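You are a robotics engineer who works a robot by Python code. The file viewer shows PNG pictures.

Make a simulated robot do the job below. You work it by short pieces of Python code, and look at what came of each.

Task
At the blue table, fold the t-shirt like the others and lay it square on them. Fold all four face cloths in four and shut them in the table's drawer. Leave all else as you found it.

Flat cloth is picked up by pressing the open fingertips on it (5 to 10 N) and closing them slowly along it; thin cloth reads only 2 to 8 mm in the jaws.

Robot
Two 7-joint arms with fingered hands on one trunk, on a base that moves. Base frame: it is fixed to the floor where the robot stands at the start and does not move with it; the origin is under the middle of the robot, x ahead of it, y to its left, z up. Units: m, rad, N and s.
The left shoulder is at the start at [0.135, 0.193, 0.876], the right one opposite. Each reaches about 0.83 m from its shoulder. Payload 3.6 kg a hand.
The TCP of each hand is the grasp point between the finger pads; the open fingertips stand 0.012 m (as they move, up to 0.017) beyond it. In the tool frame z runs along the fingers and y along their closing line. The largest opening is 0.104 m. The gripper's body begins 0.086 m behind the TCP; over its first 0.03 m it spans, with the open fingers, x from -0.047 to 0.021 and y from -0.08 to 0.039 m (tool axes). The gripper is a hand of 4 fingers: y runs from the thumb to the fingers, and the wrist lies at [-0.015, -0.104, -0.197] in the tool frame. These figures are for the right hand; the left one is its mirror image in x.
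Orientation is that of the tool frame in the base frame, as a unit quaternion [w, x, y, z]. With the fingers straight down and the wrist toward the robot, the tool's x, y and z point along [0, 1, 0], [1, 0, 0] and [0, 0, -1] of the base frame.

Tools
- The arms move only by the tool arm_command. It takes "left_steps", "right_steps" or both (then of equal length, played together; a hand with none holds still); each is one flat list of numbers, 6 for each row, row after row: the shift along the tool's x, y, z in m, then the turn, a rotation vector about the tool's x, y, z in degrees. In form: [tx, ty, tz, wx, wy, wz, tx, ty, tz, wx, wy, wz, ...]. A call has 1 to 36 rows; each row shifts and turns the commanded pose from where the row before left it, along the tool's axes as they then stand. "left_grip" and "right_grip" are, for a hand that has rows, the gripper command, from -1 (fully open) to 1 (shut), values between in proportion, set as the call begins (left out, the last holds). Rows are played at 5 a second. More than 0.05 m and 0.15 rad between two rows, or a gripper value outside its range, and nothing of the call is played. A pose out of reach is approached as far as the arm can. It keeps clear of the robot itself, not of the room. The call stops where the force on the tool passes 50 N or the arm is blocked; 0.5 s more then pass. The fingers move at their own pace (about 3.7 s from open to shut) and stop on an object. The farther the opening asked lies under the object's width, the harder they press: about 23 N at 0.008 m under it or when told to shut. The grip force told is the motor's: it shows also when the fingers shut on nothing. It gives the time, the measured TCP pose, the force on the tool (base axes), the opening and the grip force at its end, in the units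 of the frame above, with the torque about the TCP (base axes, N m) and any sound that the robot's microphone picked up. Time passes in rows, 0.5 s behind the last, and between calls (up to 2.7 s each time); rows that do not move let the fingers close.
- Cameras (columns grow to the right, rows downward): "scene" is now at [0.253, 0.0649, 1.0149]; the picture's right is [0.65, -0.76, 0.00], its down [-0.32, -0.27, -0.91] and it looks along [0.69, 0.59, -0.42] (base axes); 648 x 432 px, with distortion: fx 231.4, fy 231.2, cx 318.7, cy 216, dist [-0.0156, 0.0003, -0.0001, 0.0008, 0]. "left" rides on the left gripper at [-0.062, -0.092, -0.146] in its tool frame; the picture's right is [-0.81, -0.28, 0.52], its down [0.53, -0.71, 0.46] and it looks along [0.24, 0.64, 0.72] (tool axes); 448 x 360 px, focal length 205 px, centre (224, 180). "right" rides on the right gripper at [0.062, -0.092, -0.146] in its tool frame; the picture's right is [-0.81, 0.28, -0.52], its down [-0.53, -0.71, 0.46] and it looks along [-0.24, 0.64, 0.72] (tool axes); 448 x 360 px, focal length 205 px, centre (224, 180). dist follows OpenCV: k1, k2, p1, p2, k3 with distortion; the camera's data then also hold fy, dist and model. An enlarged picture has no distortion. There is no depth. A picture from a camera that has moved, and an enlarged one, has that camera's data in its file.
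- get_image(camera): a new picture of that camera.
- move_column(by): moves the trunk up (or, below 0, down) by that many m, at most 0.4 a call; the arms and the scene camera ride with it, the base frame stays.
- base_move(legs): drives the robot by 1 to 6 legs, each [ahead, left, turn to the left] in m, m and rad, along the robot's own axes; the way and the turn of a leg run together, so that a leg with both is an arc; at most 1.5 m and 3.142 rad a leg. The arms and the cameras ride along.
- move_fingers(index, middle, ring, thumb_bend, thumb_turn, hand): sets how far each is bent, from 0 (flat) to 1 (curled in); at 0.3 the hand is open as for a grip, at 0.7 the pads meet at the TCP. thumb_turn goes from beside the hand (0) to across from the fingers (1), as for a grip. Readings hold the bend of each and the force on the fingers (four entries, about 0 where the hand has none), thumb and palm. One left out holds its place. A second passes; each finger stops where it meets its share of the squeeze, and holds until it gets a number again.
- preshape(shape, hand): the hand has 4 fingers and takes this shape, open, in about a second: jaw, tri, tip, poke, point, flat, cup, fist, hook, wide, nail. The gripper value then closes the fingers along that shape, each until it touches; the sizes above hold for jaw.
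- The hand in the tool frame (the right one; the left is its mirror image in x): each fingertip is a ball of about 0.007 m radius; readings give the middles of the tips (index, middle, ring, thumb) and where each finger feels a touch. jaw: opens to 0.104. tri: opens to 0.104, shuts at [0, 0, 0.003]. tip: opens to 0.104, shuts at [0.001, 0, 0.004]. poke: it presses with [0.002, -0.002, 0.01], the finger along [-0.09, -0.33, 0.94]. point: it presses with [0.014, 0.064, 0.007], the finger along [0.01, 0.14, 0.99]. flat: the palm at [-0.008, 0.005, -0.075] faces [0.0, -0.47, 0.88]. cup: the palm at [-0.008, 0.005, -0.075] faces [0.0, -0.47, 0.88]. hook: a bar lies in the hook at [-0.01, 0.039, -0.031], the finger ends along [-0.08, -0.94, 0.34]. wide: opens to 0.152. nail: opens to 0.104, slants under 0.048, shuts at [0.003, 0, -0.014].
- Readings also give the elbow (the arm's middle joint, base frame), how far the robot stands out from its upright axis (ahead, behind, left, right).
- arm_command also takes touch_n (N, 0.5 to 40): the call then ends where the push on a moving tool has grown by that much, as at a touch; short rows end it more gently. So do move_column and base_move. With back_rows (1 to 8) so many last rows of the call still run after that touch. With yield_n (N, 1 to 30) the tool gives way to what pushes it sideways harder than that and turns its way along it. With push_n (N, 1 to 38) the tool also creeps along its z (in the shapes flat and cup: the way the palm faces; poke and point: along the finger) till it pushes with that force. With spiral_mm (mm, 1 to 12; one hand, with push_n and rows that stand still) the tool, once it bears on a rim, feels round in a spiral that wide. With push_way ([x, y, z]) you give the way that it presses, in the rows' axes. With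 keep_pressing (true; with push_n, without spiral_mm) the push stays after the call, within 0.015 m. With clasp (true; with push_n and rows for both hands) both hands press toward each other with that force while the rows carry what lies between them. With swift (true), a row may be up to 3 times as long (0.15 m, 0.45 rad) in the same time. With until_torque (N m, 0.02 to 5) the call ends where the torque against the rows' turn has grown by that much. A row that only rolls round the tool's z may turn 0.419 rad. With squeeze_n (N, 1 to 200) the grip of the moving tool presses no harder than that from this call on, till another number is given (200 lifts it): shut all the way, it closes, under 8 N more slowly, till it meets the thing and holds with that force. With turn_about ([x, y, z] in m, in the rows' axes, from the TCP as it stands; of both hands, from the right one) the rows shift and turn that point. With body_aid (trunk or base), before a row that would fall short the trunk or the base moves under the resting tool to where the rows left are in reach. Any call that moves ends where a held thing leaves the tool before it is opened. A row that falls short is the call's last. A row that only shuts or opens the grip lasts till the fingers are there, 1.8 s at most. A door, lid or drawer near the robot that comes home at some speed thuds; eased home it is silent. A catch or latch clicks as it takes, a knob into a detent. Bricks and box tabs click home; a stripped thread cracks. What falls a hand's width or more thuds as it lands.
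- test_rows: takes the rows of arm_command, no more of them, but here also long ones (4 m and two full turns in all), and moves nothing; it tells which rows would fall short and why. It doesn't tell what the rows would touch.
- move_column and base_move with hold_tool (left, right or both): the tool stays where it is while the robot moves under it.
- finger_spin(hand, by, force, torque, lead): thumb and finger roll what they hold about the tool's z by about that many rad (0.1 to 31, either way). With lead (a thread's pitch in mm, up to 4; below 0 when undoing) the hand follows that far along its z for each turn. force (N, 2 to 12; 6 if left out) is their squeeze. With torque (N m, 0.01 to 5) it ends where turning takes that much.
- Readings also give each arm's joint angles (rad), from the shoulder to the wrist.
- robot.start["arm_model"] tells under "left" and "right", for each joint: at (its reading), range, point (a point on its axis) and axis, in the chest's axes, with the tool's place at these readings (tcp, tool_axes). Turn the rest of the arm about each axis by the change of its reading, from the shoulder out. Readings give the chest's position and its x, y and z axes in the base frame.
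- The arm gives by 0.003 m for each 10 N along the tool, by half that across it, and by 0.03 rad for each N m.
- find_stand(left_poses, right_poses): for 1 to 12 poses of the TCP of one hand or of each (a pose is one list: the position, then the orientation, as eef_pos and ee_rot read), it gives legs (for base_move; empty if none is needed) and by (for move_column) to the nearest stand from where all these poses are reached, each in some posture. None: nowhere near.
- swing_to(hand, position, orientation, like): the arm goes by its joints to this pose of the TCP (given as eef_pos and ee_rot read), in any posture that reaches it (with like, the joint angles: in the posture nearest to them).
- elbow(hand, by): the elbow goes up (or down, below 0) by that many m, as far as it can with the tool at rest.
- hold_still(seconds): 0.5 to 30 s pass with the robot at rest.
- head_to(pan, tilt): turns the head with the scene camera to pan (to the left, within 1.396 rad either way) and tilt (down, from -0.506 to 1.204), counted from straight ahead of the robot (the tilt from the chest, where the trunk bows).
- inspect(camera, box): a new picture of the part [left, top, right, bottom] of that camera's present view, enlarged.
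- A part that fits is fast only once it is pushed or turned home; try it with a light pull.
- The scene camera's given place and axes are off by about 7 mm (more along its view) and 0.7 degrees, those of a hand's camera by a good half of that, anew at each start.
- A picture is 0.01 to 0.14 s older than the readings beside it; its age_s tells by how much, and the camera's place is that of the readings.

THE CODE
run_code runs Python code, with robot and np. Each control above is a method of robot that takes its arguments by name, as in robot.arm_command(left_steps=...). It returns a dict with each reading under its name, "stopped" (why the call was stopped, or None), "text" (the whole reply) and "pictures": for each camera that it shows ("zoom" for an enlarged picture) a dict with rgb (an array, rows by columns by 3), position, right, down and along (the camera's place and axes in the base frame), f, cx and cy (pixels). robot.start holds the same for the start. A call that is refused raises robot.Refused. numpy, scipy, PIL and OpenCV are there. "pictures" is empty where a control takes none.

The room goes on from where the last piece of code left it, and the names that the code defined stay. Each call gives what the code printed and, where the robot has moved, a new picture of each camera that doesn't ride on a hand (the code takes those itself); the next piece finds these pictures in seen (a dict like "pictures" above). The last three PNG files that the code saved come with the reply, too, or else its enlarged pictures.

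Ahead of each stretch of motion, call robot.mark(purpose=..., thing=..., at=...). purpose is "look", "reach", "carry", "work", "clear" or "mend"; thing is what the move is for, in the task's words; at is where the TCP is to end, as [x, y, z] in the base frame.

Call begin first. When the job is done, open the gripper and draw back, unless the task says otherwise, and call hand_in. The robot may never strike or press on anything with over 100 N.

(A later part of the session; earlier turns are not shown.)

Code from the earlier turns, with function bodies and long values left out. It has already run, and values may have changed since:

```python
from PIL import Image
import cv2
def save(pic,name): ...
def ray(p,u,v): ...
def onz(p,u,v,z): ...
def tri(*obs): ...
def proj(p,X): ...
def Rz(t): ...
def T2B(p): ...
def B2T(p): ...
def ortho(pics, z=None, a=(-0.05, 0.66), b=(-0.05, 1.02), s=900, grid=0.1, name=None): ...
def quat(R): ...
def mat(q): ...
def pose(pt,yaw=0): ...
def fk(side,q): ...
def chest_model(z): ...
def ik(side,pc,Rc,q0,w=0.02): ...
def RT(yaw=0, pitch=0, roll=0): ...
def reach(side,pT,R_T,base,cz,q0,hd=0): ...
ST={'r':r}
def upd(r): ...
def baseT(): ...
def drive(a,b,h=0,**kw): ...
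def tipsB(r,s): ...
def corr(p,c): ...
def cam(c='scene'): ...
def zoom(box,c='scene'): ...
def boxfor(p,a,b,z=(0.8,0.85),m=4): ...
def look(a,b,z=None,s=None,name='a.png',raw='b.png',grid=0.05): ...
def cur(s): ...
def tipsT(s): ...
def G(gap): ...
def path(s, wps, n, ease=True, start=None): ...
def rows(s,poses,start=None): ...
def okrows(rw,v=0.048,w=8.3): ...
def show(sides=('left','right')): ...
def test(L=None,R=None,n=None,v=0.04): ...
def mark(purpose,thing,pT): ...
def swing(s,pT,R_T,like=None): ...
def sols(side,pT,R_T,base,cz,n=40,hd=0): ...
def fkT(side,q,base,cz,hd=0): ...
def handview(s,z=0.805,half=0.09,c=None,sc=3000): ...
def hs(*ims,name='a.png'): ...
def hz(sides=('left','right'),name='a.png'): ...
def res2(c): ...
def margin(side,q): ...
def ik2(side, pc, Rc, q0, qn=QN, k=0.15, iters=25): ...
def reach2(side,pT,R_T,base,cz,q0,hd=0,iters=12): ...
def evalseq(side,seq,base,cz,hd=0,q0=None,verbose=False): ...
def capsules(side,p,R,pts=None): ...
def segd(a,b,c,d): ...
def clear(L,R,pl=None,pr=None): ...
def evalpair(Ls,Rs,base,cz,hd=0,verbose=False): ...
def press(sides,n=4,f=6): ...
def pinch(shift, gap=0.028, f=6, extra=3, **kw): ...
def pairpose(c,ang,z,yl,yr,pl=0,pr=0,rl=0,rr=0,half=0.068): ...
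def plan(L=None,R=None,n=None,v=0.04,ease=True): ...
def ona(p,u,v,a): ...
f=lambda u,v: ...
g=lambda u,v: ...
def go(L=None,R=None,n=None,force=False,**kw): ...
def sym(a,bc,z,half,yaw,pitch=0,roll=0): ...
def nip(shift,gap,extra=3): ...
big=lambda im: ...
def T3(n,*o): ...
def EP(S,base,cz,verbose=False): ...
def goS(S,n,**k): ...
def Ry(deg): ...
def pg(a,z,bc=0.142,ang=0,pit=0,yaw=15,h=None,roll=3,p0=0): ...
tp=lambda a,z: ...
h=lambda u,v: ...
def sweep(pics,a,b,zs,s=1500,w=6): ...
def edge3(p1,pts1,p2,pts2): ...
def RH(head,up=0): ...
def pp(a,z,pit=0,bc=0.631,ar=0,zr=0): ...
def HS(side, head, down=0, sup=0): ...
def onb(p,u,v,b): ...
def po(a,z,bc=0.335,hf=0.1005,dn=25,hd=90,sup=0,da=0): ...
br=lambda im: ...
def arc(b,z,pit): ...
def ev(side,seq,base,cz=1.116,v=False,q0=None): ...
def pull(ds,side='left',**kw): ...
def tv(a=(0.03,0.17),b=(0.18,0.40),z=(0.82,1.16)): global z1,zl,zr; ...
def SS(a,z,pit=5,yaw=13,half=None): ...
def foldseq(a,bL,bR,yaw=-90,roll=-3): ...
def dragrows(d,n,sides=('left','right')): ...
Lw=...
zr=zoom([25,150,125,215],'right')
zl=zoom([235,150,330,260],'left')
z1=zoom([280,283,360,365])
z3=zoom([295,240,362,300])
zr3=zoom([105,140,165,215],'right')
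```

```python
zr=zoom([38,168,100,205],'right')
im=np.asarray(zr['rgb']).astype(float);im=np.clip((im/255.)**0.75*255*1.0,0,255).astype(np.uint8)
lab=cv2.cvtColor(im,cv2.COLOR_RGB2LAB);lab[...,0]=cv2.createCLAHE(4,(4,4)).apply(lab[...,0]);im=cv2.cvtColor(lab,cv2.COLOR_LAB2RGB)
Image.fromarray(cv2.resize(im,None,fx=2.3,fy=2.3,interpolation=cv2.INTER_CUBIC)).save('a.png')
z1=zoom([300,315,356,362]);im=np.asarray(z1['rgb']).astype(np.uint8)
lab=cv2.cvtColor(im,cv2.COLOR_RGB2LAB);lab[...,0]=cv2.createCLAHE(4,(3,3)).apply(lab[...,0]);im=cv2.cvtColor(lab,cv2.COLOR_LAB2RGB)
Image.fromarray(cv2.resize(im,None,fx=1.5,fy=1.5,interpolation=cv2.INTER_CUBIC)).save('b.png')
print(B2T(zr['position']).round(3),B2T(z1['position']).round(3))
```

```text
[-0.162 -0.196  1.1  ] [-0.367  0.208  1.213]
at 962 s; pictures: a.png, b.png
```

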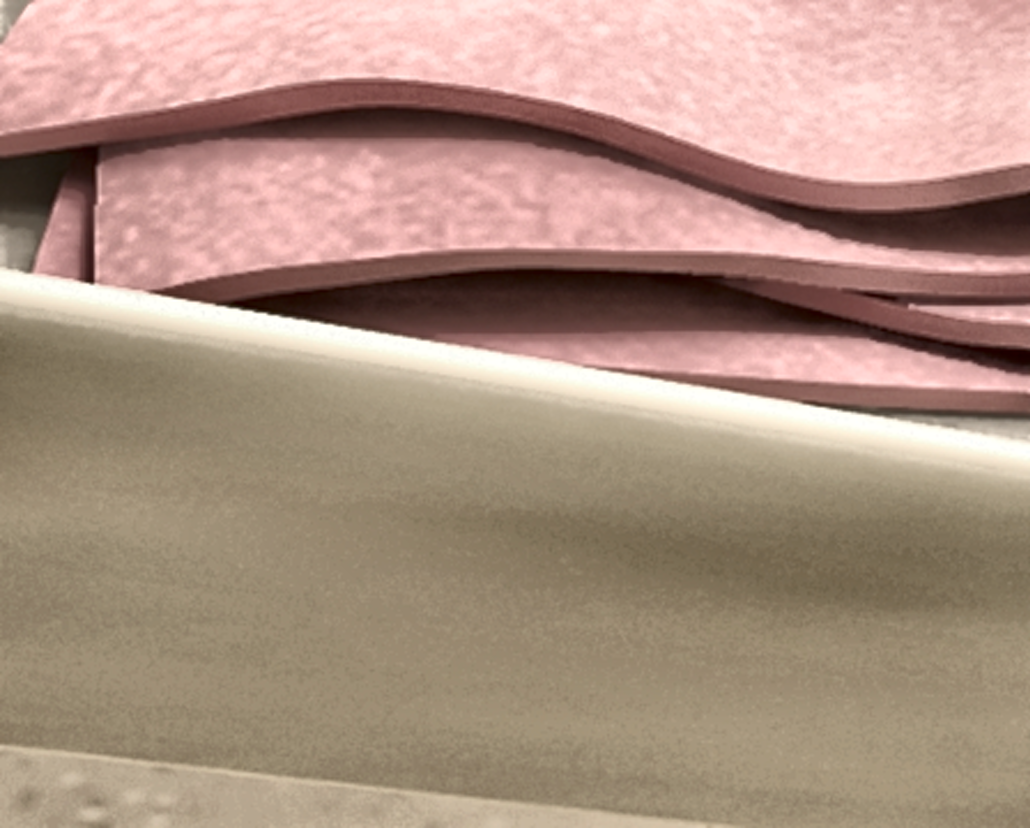

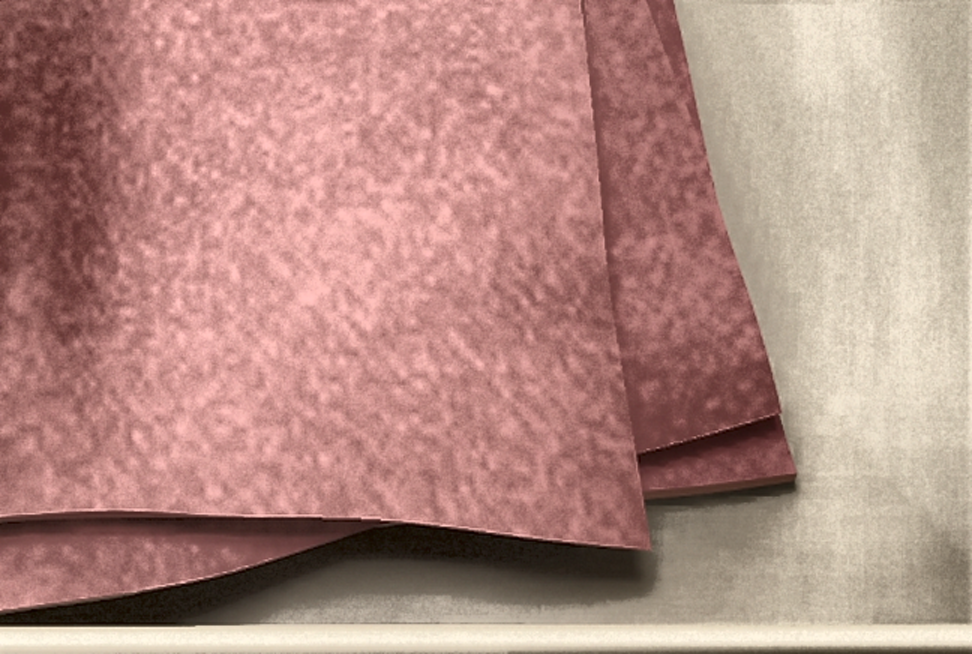

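```python
base=tuple(baseT()[:2])
Lt=[((-0.2,0.2,0.80),RT(-90,15,-3)),((-0.195,0.14,0.90),RT(-90,40,-3)),((-0.198,0.04,0.90),RT(-90,55,-3)),((-0.198,0.04,0.855),RT(-90,56,-3)),((-0.198,0.11,0.815),RT(-90,55,-3)),((-0.198,0.155,0.79),RT(-90,46,-3)),((-0.198,0.195,0.762),RT(-90,33,-3)),((-0.198,0.222,0.735),RT(-90,14,-3))]
print(ev('left',Lt,base,v=True,q0=ST['r']['left_joint angles']))
mark('mend','pink face cloth',(-0.2,0.24,0.715))
go(L=[((-0.2,0.25,0.80),RT(-87,4,-3)),((-0.2,0.24,0.757),RT(-90,2,-3))],n=7,lg=G(0.04))
hs(handview('left',z=0.705,half=0.08,c=(-0.2,0.24,0),sc=4000),big(zoom([130,130,350,330],'left')['rgb']),name='c.png');print(tipsT('left'))
```

```text
left [-0.2  0.2  0.8] m 0.38 [ 1.72  0.85 -1.63  2.13  1.6  -0.58 -0.5 ] el [-0.27  0.62  1.02] wr [-0.17  0.35  0.96]
   left [-0.2   0.14  0.9 ] m 0.37 [ 1.5   0.82 -1.31  2.14  2.01 -0.45 -0.87] el [-0.28  0.61  0.98] wr [-0.17  0.35  0.98]
   left [-0.2   0.04  0.9 ] m 0.56 [ 1.24  0.48 -1.17  1.96  2.04 -0.39 -1.13] el [-0.28  0.53  0.89] wr [-0.17  0.26  0.93]
   left [-0.2   0.04  0.86] m 0.66 [ 1.11  0.45 -1.13  1.85  2.16 -0.48 -1.38] el [-0.31  0.52  0.87] wr [-0.17  0.26  0.88]
   left [-0.2   0.11  0.82] m 0.48 [ 1.02  0.61 -1.07  1.83  2.38 -0.61 -1.64] el [-0.34  0.56  0.87] wr [-0.17  0.33  0.84]
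   left [-0.2   0.16  0.79] m 0.50 [ 1.11  0.76 -1.18  1.88  2.36 -0.58 -1.58] el [-0.34  0.6   0.91] wr [-0.17  0.37  0.85]
   left [-0.2   0.2   0.76] m 0.57 [ 1.28  0.87 -1.36  1.94  2.16 -0.53 -1.34] el [-0.32  0.62  0.95] wr [-0.17  0.39  0.87]
   left [-0.2   0.22  0.74] m 0.50 [ 1.57  0.86 -1.63  2.01  1.65 -0.54 -0.73] el [-0.29  0.62  0.99] wr [-0.17  0.37  0.9 ]
0.37
left p [-0.1999  0.2401  0.7561] z [-0.06 -0.04 -1.  ] y [-0.   -1.    0.04] F [-0.   0.2  0. ] gap 0.0417 gf 0.2 ff [0.1, 0.0, 0.0, 0.0, 0.0, 0.1] q [ 2.01  0.79 -1.96  2.1   1.54 -0.56 -0.38]
['t: 964.3', "left joints allow a turn about the tool's z of: [3.142, 0.0]"]
[[-0.2067  0.2127  0.7537]
 [-0.1887  0.2132  0.7524]
 [-0.1718  0.2128  0.7557]
 [-0.1996  0.2681  0.7516]]
at 964 s; pictures: scene, c.png
```

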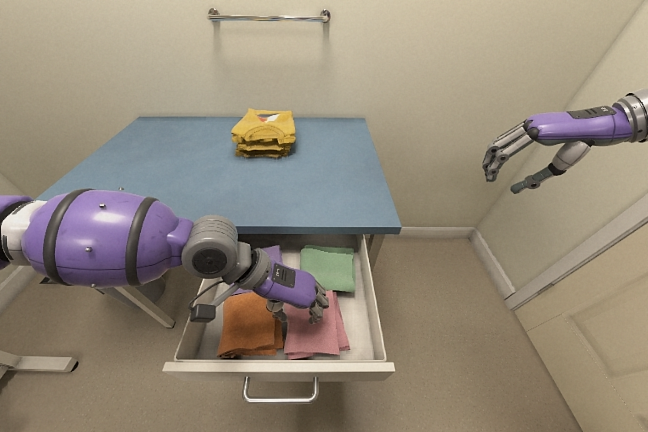

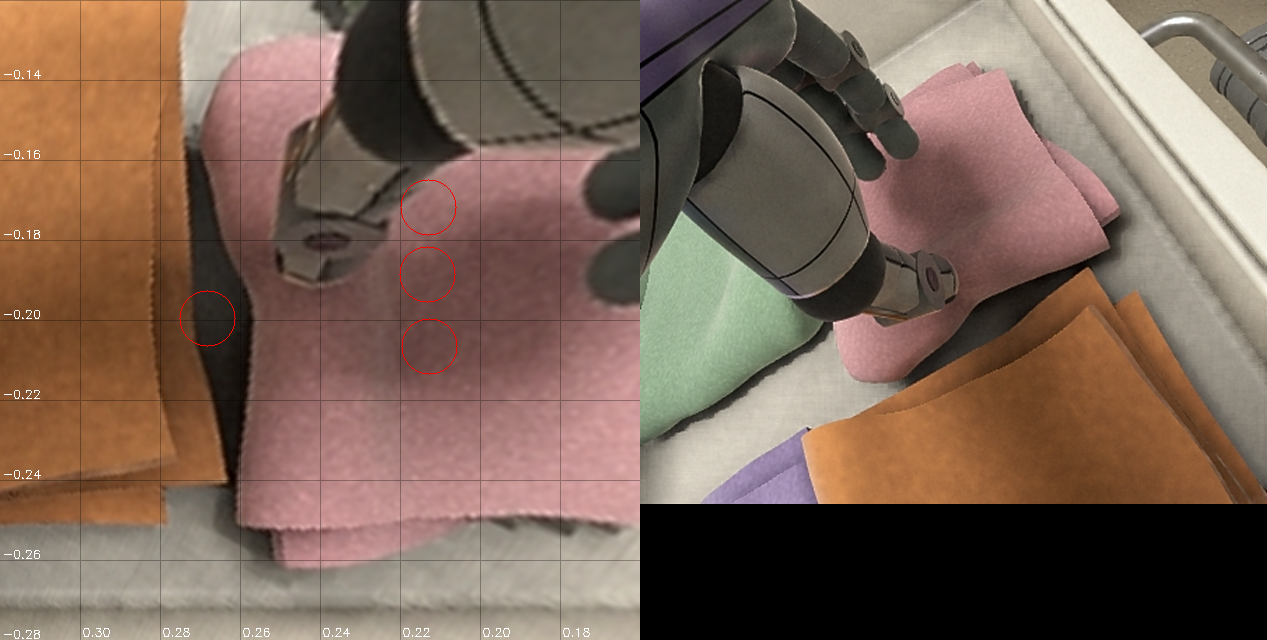

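```python
go(L=[((-0.2,0.2365,0.719),RT(-90,3,-3))],n=3,quiet=True)
press(['left'],5,7)
n=9;rw=[]
for i in range(n): rw+=[0,0.041/2/n,0,(-1.25 if 1<=i<=4 else 0),0,0]
r=upd(robot.arm_command(left_steps=rw+[0.]*18,left_grip=1,push_n=7));show(['left'])
pc=cur('left')[0]
go(L=[((-0.2,pc[1]-0.008,0.768),RT(-90,14,-3))],n=5)
tv((-0.28,-0.1),(0.08,0.3),(0.69,0.8));hs(big(zoom([130,130,370,330],'left')['rgb']),big(zoom([10,110,140,220],'right')['rgb']),name='b.png')
```

```text
left p [-0.1998  0.2359  0.7154] z [-0.04 -0.05 -1.  ] y [-0.   -1.    0.05] F [0.4 0.6 4.9] gap 0.0375 gf 0.1 ff [0.1, 0.0, 0.0, 0.1, 0.1, 0.0] q [ 1.91  0.76 -1.98  2.02  1.47 -0.5  -0.4 ]
['t: 966.6', "left joints allow a turn about the tool's z of: [3.142, 0.0]"]
left p [-0.1993  0.2156  0.7161] z [-0.04 -0.13 -0.99] y [-0.01 -0.99  0.13] F [1.  2.  6.9] gap 0.0001 gf 23.0 ff [0.1, 0.1, 0.1, 0.0, 0.0, 0.1] q [ 1.86  0.74 -1.95  2.    1.52 -0.43 -0.48]
['t: 969.4', "left joints allow a turn about the tool's z of: [3.142, 0.0]"]
left p [-0.2003  0.2076  0.7654] z [-0.05 -0.24 -0.97] y [ 0.01 -0.97  0.24] F [ 0.3  0.3 -0.1] gap 0.0 gf 23.7 ff [0.0, 0.0, 0.1, 0.0, 0.0, 0.0] q [ 1.87  0.82 -1.85  2.08  1.69 -0.44 -0.6 ]
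['t: 970.8', "left joints allow a turn about the tool's z of: [3.142, 0.0]"]
at 971 s; pictures: scene, a.png, b.png
```

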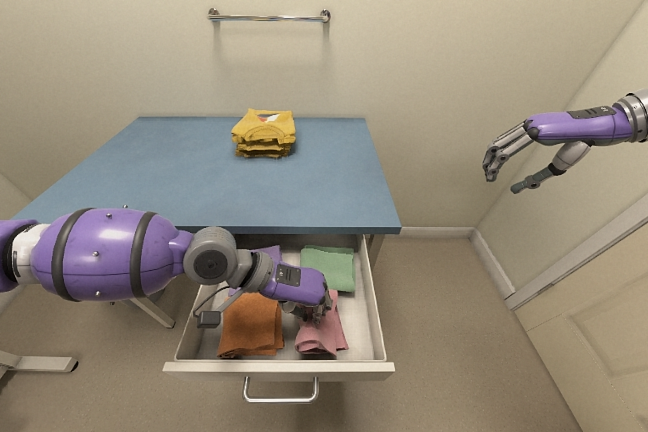

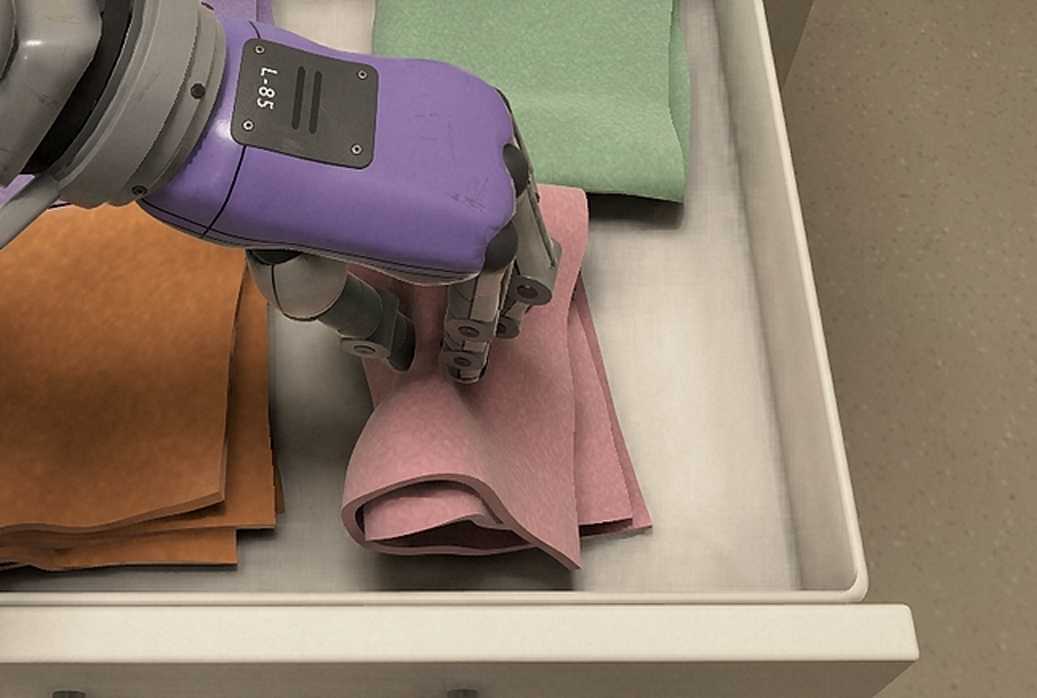

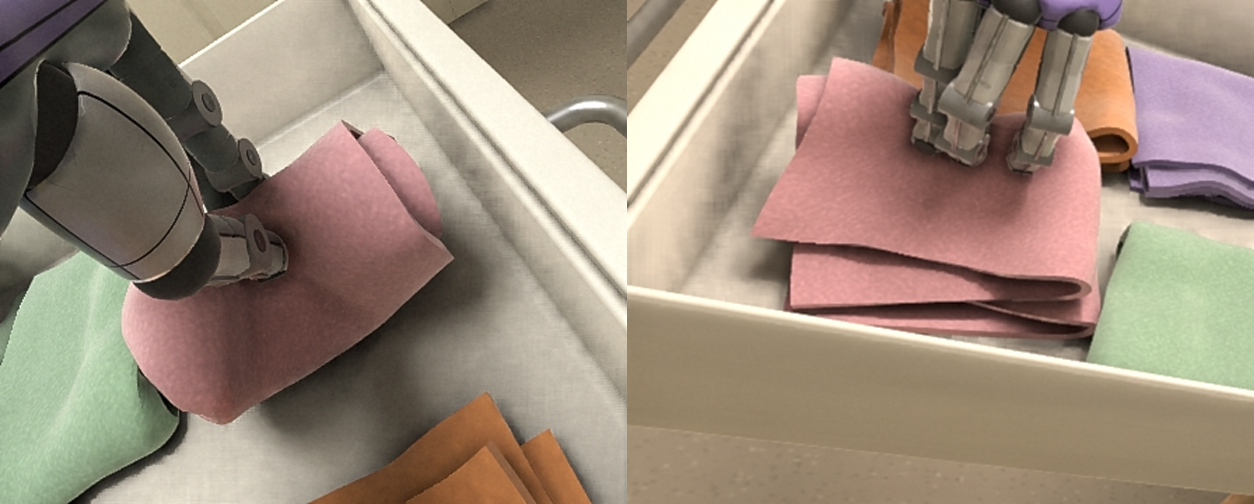

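```python
z1=zoom([290,322,352,364]);im=br(np.asarray(z1['rgb']))
Image.fromarray(cv2.resize(im,None,fx=1.6,fy=1.6,interpolation=cv2.INTER_CUBIC)).save('a.png')
zr=zoom([30,145,110,200],'right');Image.fromarray(cv2.resize(br(np.asarray(zr['rgb'])),None,fx=2.2,fy=2.2,interpolation=cv2.INTER_CUBIC)).save('b.png')
```

```text
at 971 s; pictures: a.png, b.png
```

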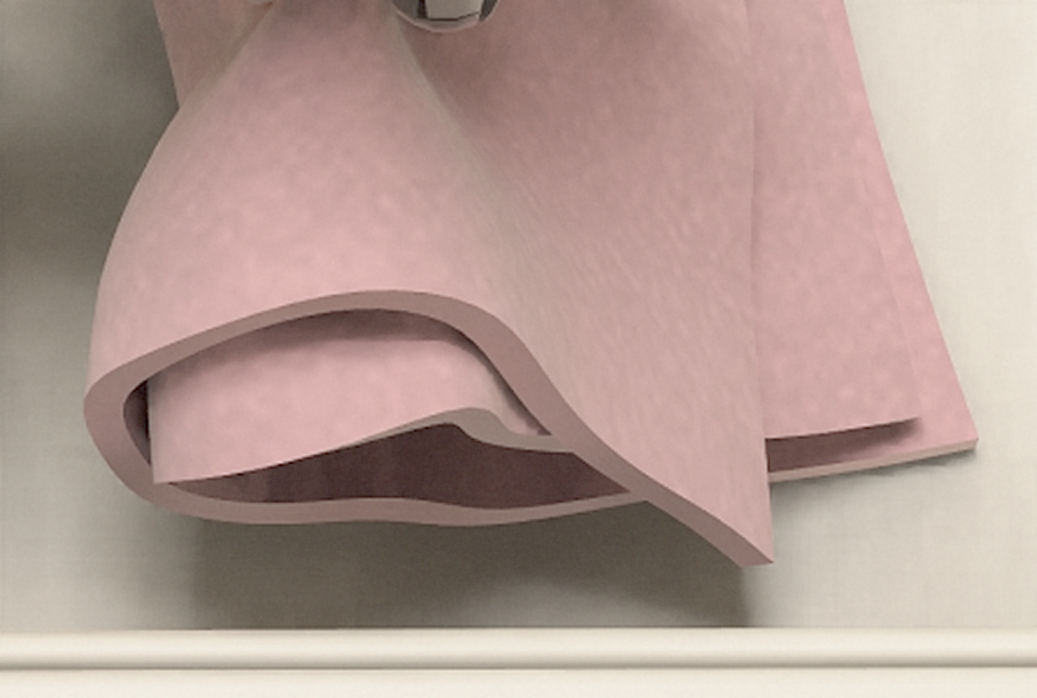

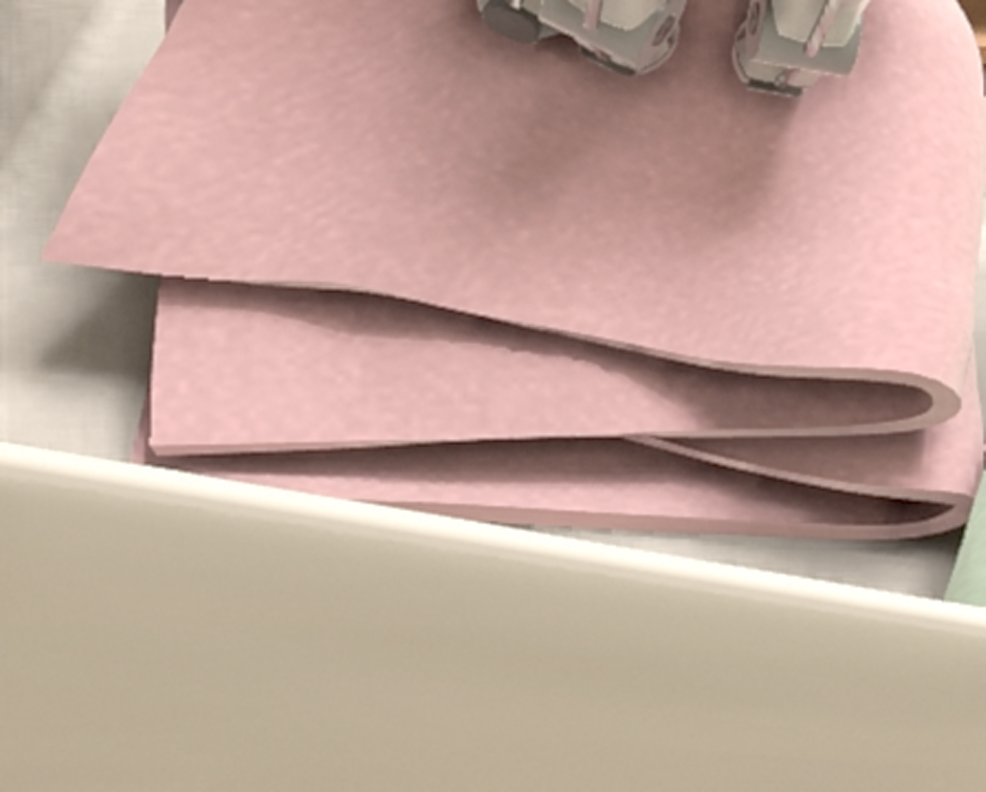

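```python
go(L=[((-0.198,0.192,0.822),RT(-90,16,-3))],n=5)
def dv(a=(-0.28,-0.1),b=(0.08,0.3),z=(0.69,0.85),rb=[0,70,160,220]):
    global z1,zl,zr
    z1=zoom(boxfor(cam(),a,b,z));zl=zoom([150,150,370,340],'left');zr=zoom(rb,'right')
    Image.fromarray(cv2.resize(br(z1['rgb']),None,fx=1.6,fy=1.6,interpolation=cv2.INTER_CUBIC)).save('a.png')
    hs(big(zl['rgb']),big(zr['rgb']),name='b.png')
dv()
```

```text
left p [-0.1985  0.1916  0.823 ] z [-0.05 -0.27 -0.96] y [ 0.   -0.96  0.27] F [ 0.   0.3 -0.2] gap 0.0 gf 23.1 ff [0.0, 0.1, 0.1, 0.1, 0.1, 0.0] q [ 1.98  0.82 -1.81  2.15  1.73 -0.47 -0.5 ]
['t: 972.3', "left joints allow a turn about the tool's z of: [3.142, 0.0]"]
at 973 s; pictures: scene, a.png, b.png
```

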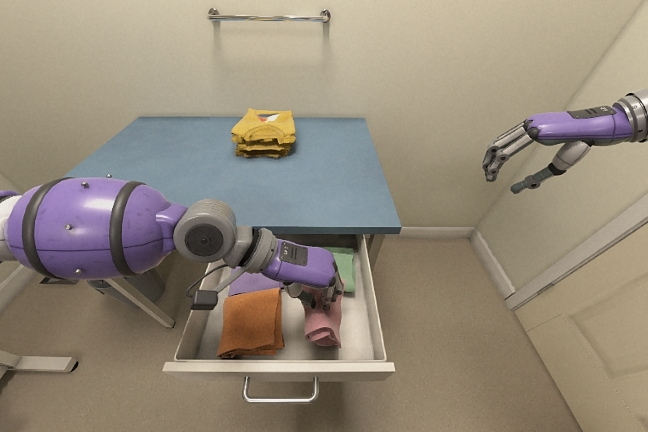

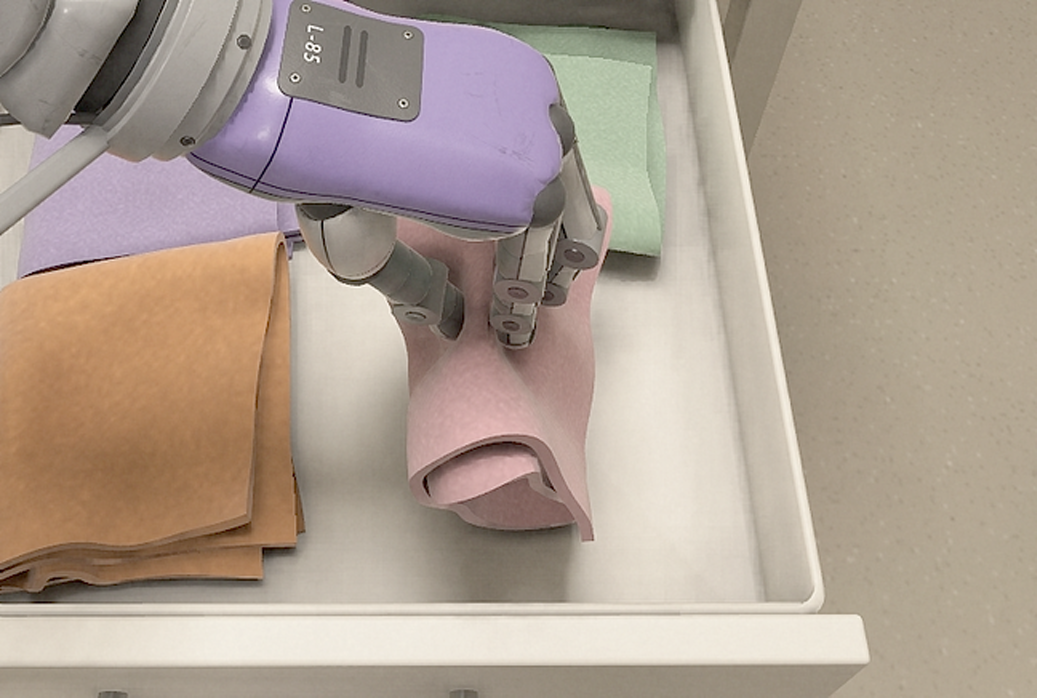

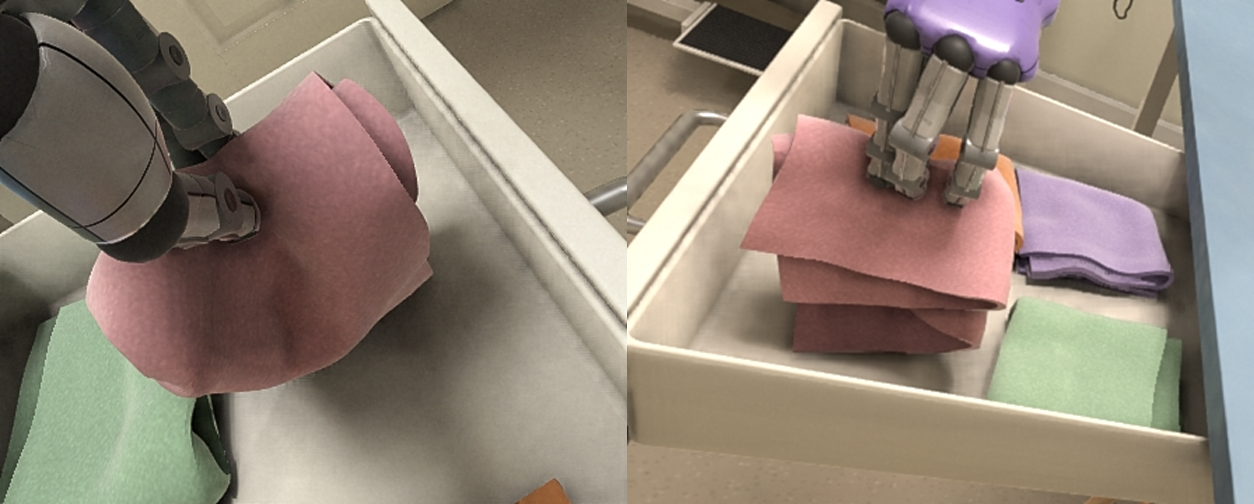

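```python
go(L=[((-0.19,0.18,0.875),RT(-90,17,-3)),((-0.165,0.165,0.935),RT(-90,20,-3))],n=6)
dv((-0.25,-0.09),(0.08,0.25),(0.77,0.96),[0,20,200,200])
```

```text
left p [-0.1647  0.1652  0.9348] z [-0.05 -0.34 -0.94] y [ 0.   -0.94  0.34] F [-0.1  0.2 -0.1] gap 0.0 gf 23.0 ff [0.1, 0.0, 0.0, 0.0, 0.0, 0.0] q [ 2.13  0.77 -1.61  2.09  2.   -0.6  -0.5 ]
['t: 974.4', "left joints allow a turn about the tool's z of: [2.967, -0.175]"]
at 975 s; pictures: scene, a.png, b.png
```

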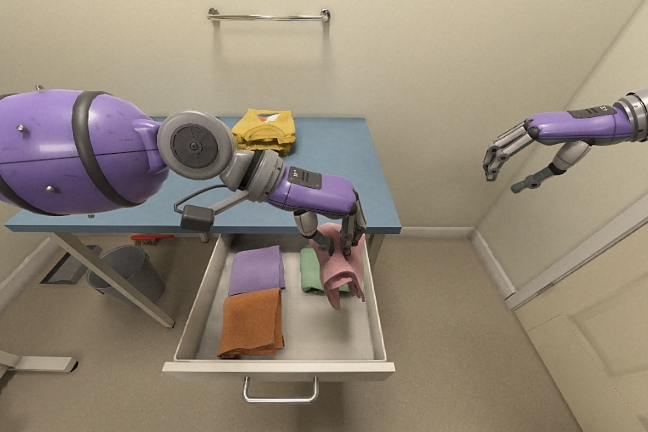

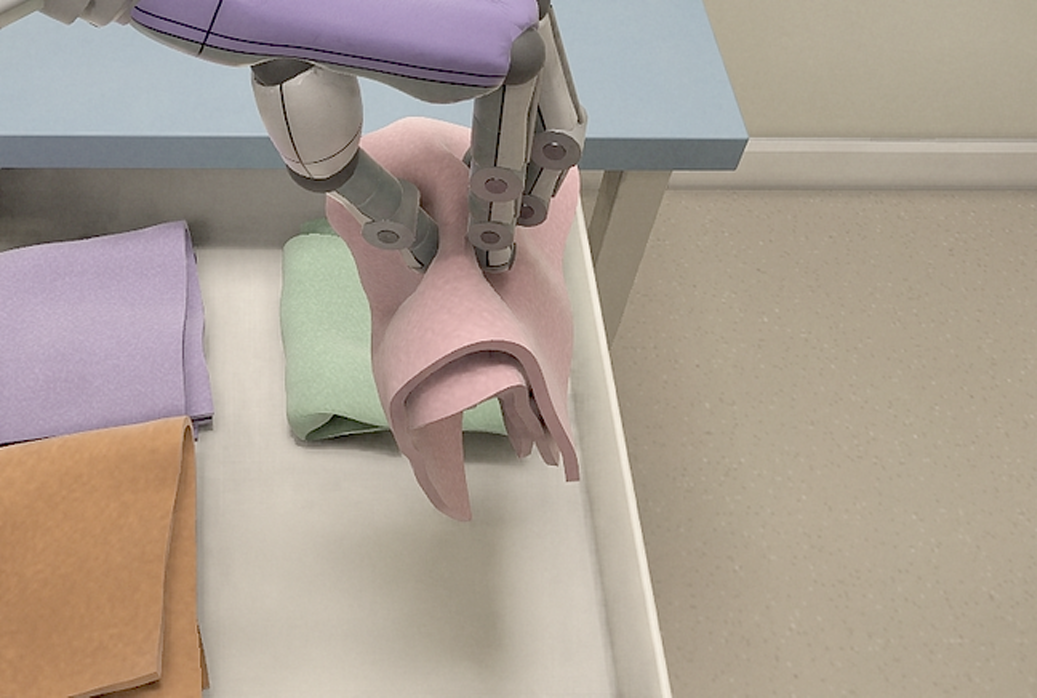

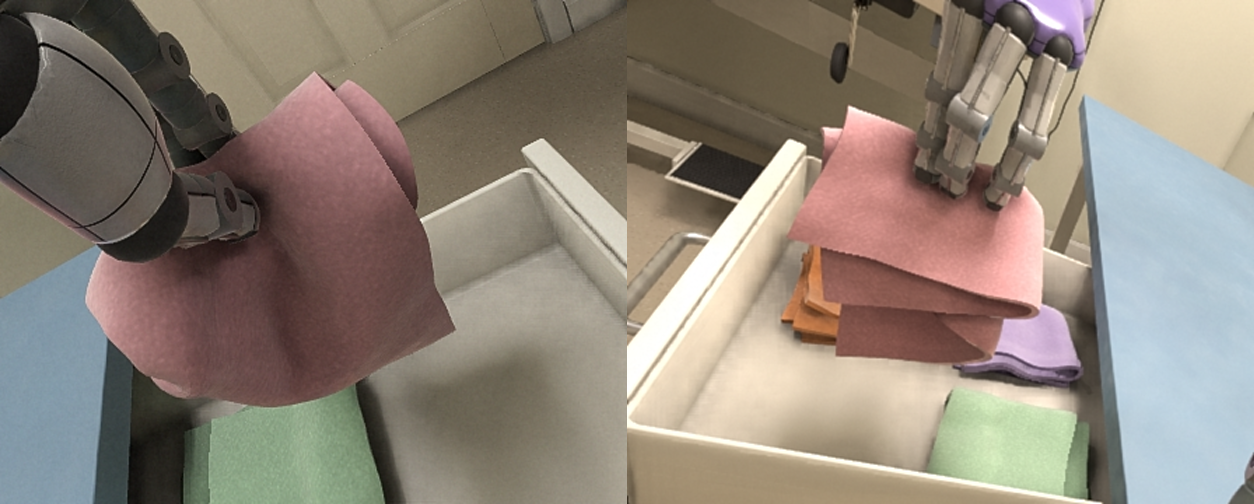

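```python
Lc=[((-0.19,0.10,0.928),RT(-90,35,-3)),((-0.198,0.052,0.90),RT(-90,47,-3)),((-0.198,0.055,0.858),RT(-90,50,-3))]
mark('mend','pink face cloth',(-0.198,0.218,0.733))
go(L=Lc,n=9)
print(B2T(ST['r']['left_elbow']).round(3))
dv((-0.28,-0.1),(-0.04,0.16),(0.7,0.88),[0,60,200,260])
```

```text
left p [-0.1983  0.056   0.8567] z [-0.05 -0.77 -0.64] y [ 0.   -0.64  0.77] F [-0.1  0.3  0. ] gap 0.0 gf 23.3 ff [0.0, 0.1, 0.0, 0.1, 0.0, 0.0] q [ 1.3   0.53 -1.25  1.93  2.07 -0.4  -1.18]
['t: 977.0', "left joints allow a turn about the tool's z of: [5.236, -1.047]"]
[-0.289  0.539  0.896]
at 977 s; pictures: scene, a.png, b.png
```

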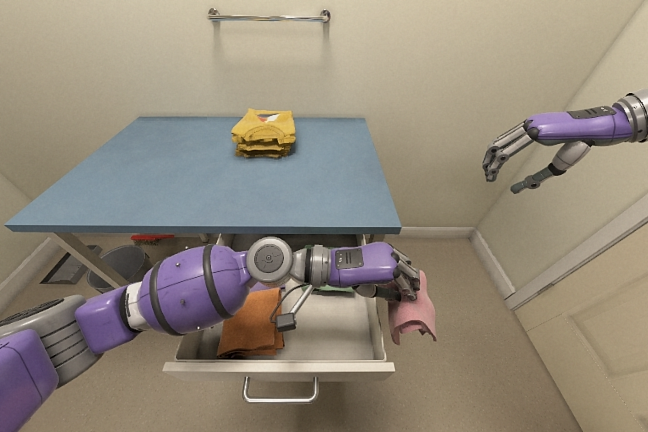

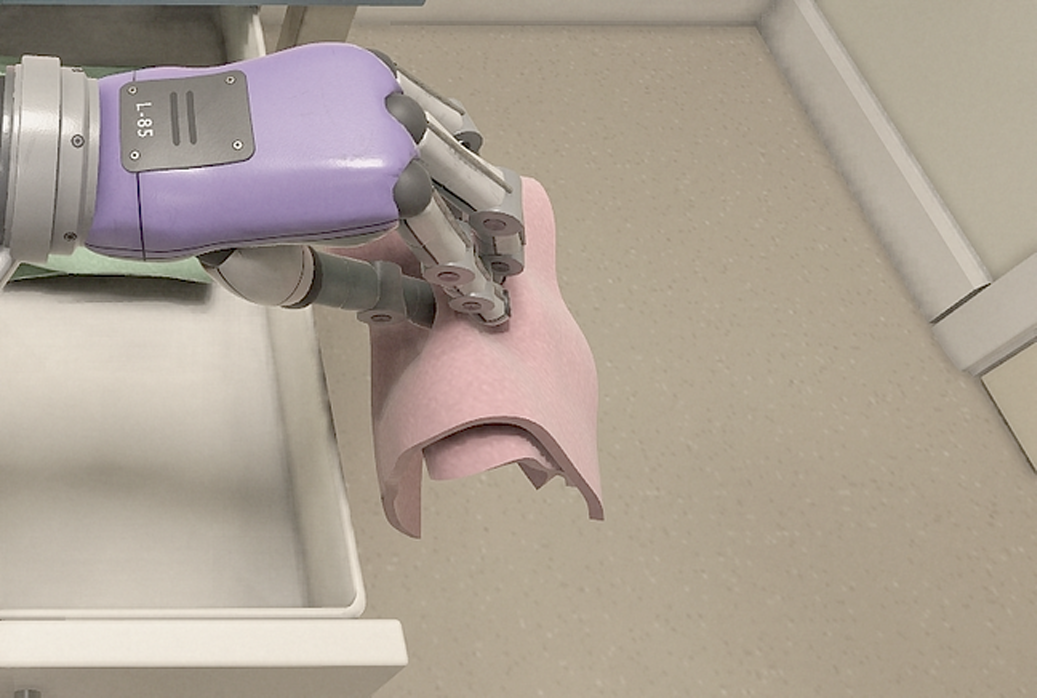

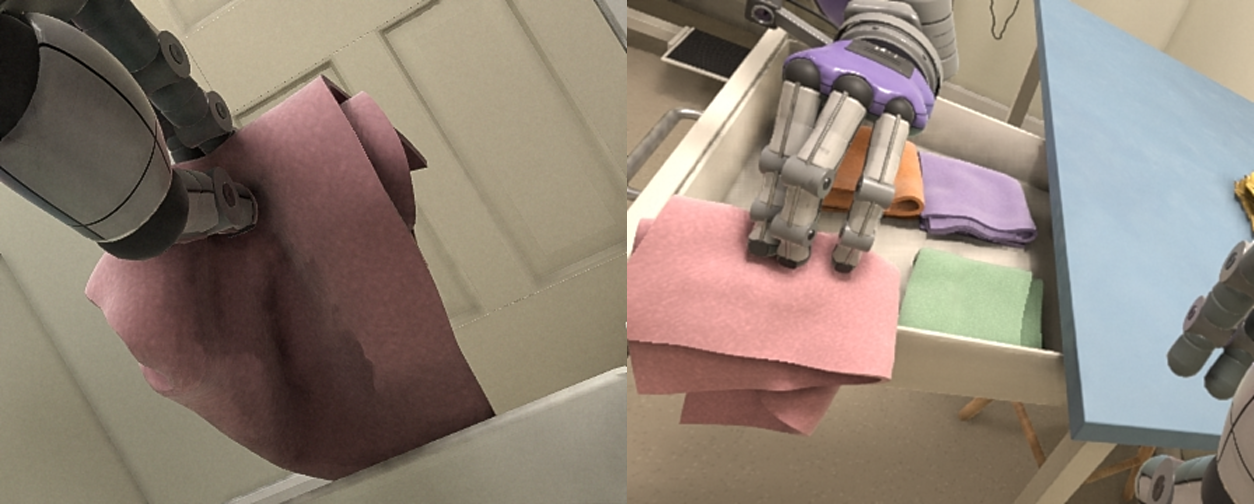

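```python
go(L=[((-0.198,0.085,0.83),RT(-90,50,-3)),((-0.198,0.125,0.808),RT(-90,48,-3))],n=7)
print(B2T(ST['r']['left_elbow']).round(3))
dv((-0.28,-0.1),(0.0,0.2),(0.72,0.84),[0,110,160,240])
```

```text
left p [-0.197   0.1251  0.8089] z [-0.05 -0.74 -0.67] y [-0.01 -0.67  0.74] F [-0.  -0.1  0.1] gap 0.0 gf 22.3 ff [0.0, 0.0, 0.0, 0.1, 0.1, 0.1] q [ 1.12  0.67 -1.1   1.9   2.2  -0.59 -1.42]
['t: 979.5', "left joints allow a turn about the tool's z of: [4.712, -1.396]"]
[-0.337  0.578  0.885]
at 980 s; pictures: scene, a.png, b.png
```

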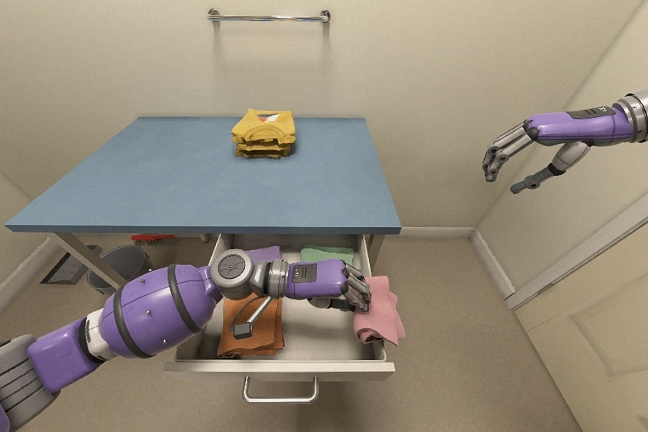

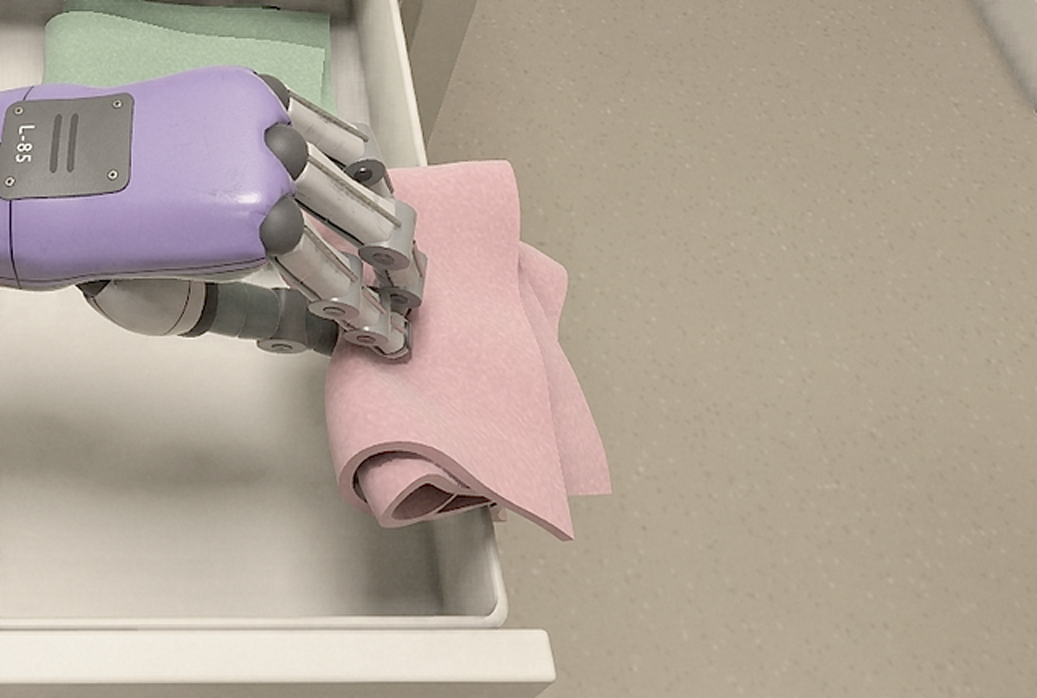

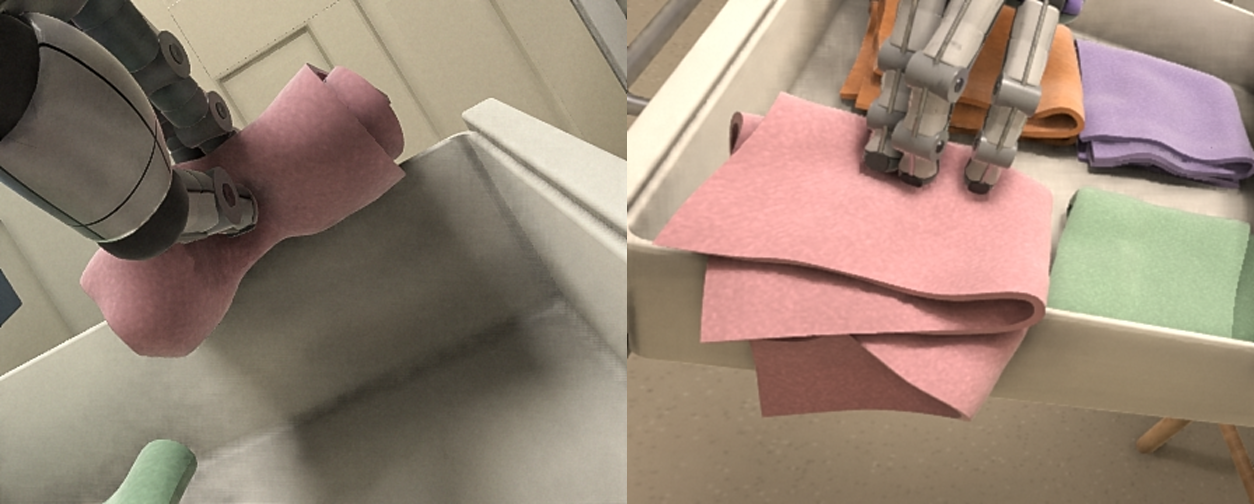

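```python
z1=zoom([348,315,410,352]);Image.fromarray(cv2.resize(br(np.asarray(z1['rgb'])),None,fx=1.8,fy=1.8,interpolation=cv2.INTER_CUBIC)).save('a.png')
zr=zoom([0,165,130,235],'right');Image.fromarray(cv2.resize(br(np.asarray(zr['rgb'])),None,fx=2.2,fy=2.2,interpolation=cv2.INTER_CUBIC)).save('b.png')
```

```text
at 981 s; pictures: a.png, b.png
```

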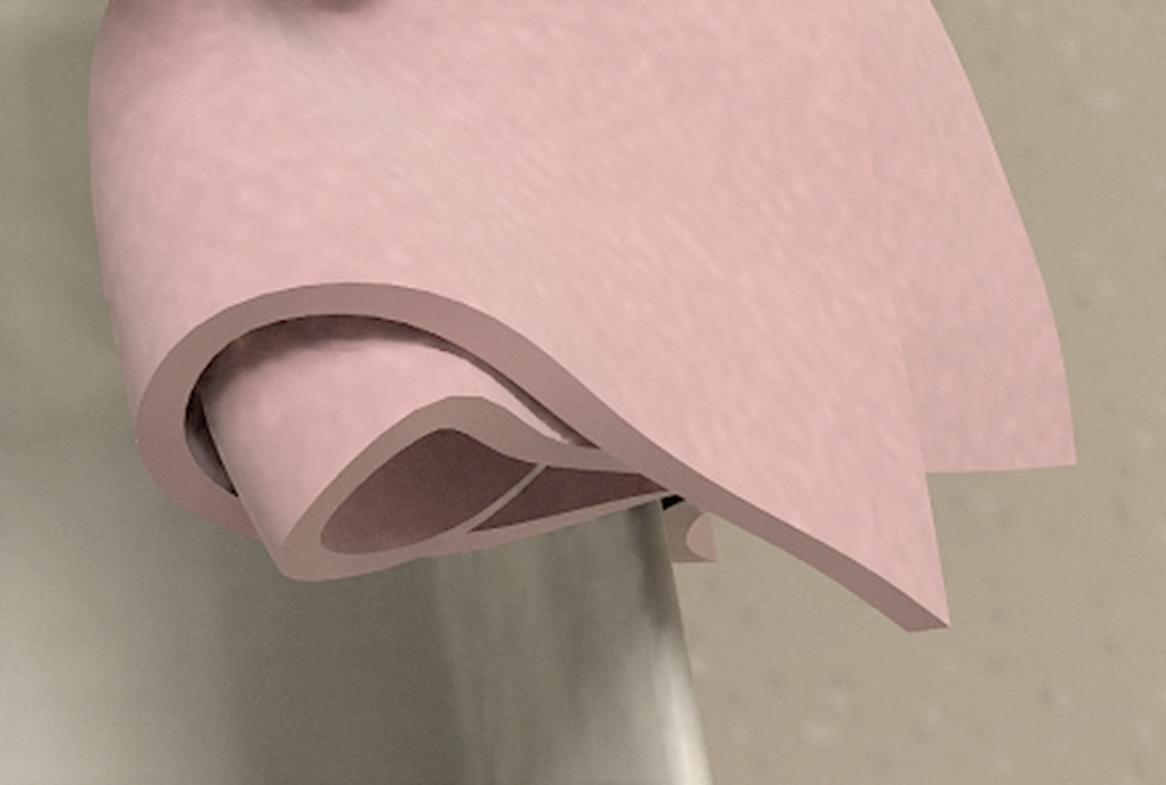

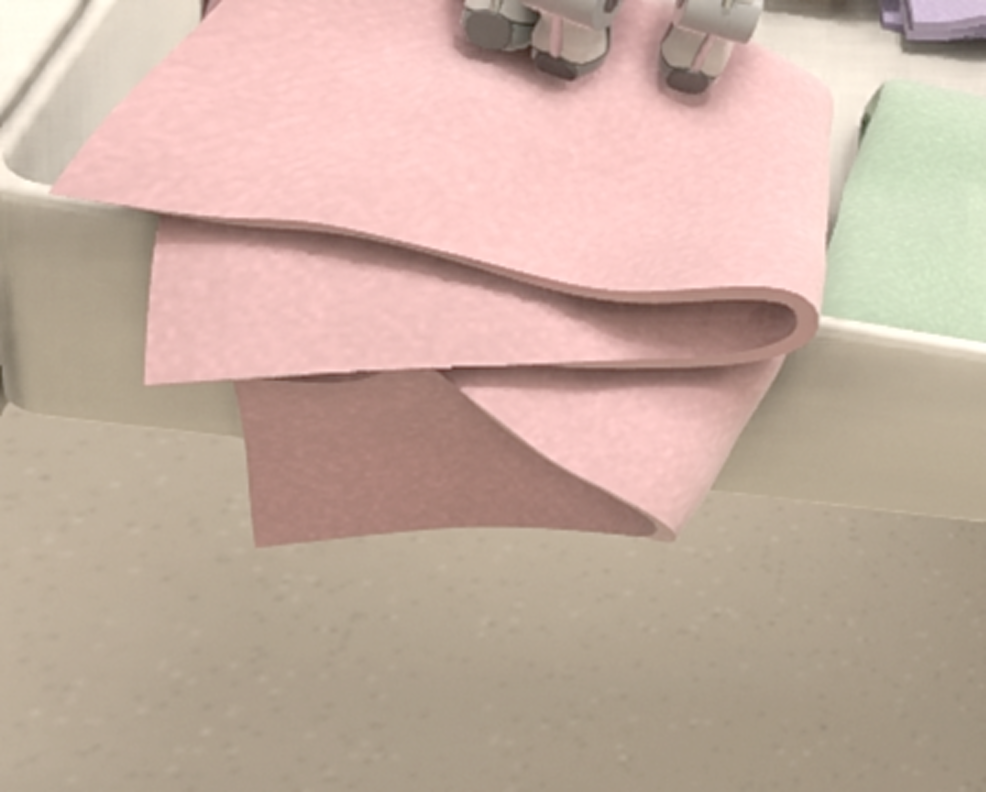

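```python
Ll=[((-0.198,0.162,0.793),RT(-90,46,-3)),((-0.198,0.195,0.772),RT(-90,41,-3)),((-0.198,0.217,0.752),RT(-90,33,-3)),((-0.198,0.226,0.738),RT(-90,20,-3))]
go(L=Ll,n=12)
dv((-0.28,-0.1),(0.08,0.3),(0.69,0.78),[10,120,130,220])
```

```text
left p [-0.1982  0.226   0.738 ] z [-0.05 -0.34 -0.94] y [ 0.01 -0.94  0.34] F [ 0.1 -0.1  0. ] gap 0.0 gf 23.3 ff [0.1, 0.1, 0.0, 0.0, 0.0, 0.1] q [ 1.34  0.89 -1.33  1.99  1.76 -0.65 -0.94]
['t: 983.8', "left joints allow a turn about the tool's z of: [4.189, -0.175]"]
at 984 s; pictures: scene, a.png, b.png
```

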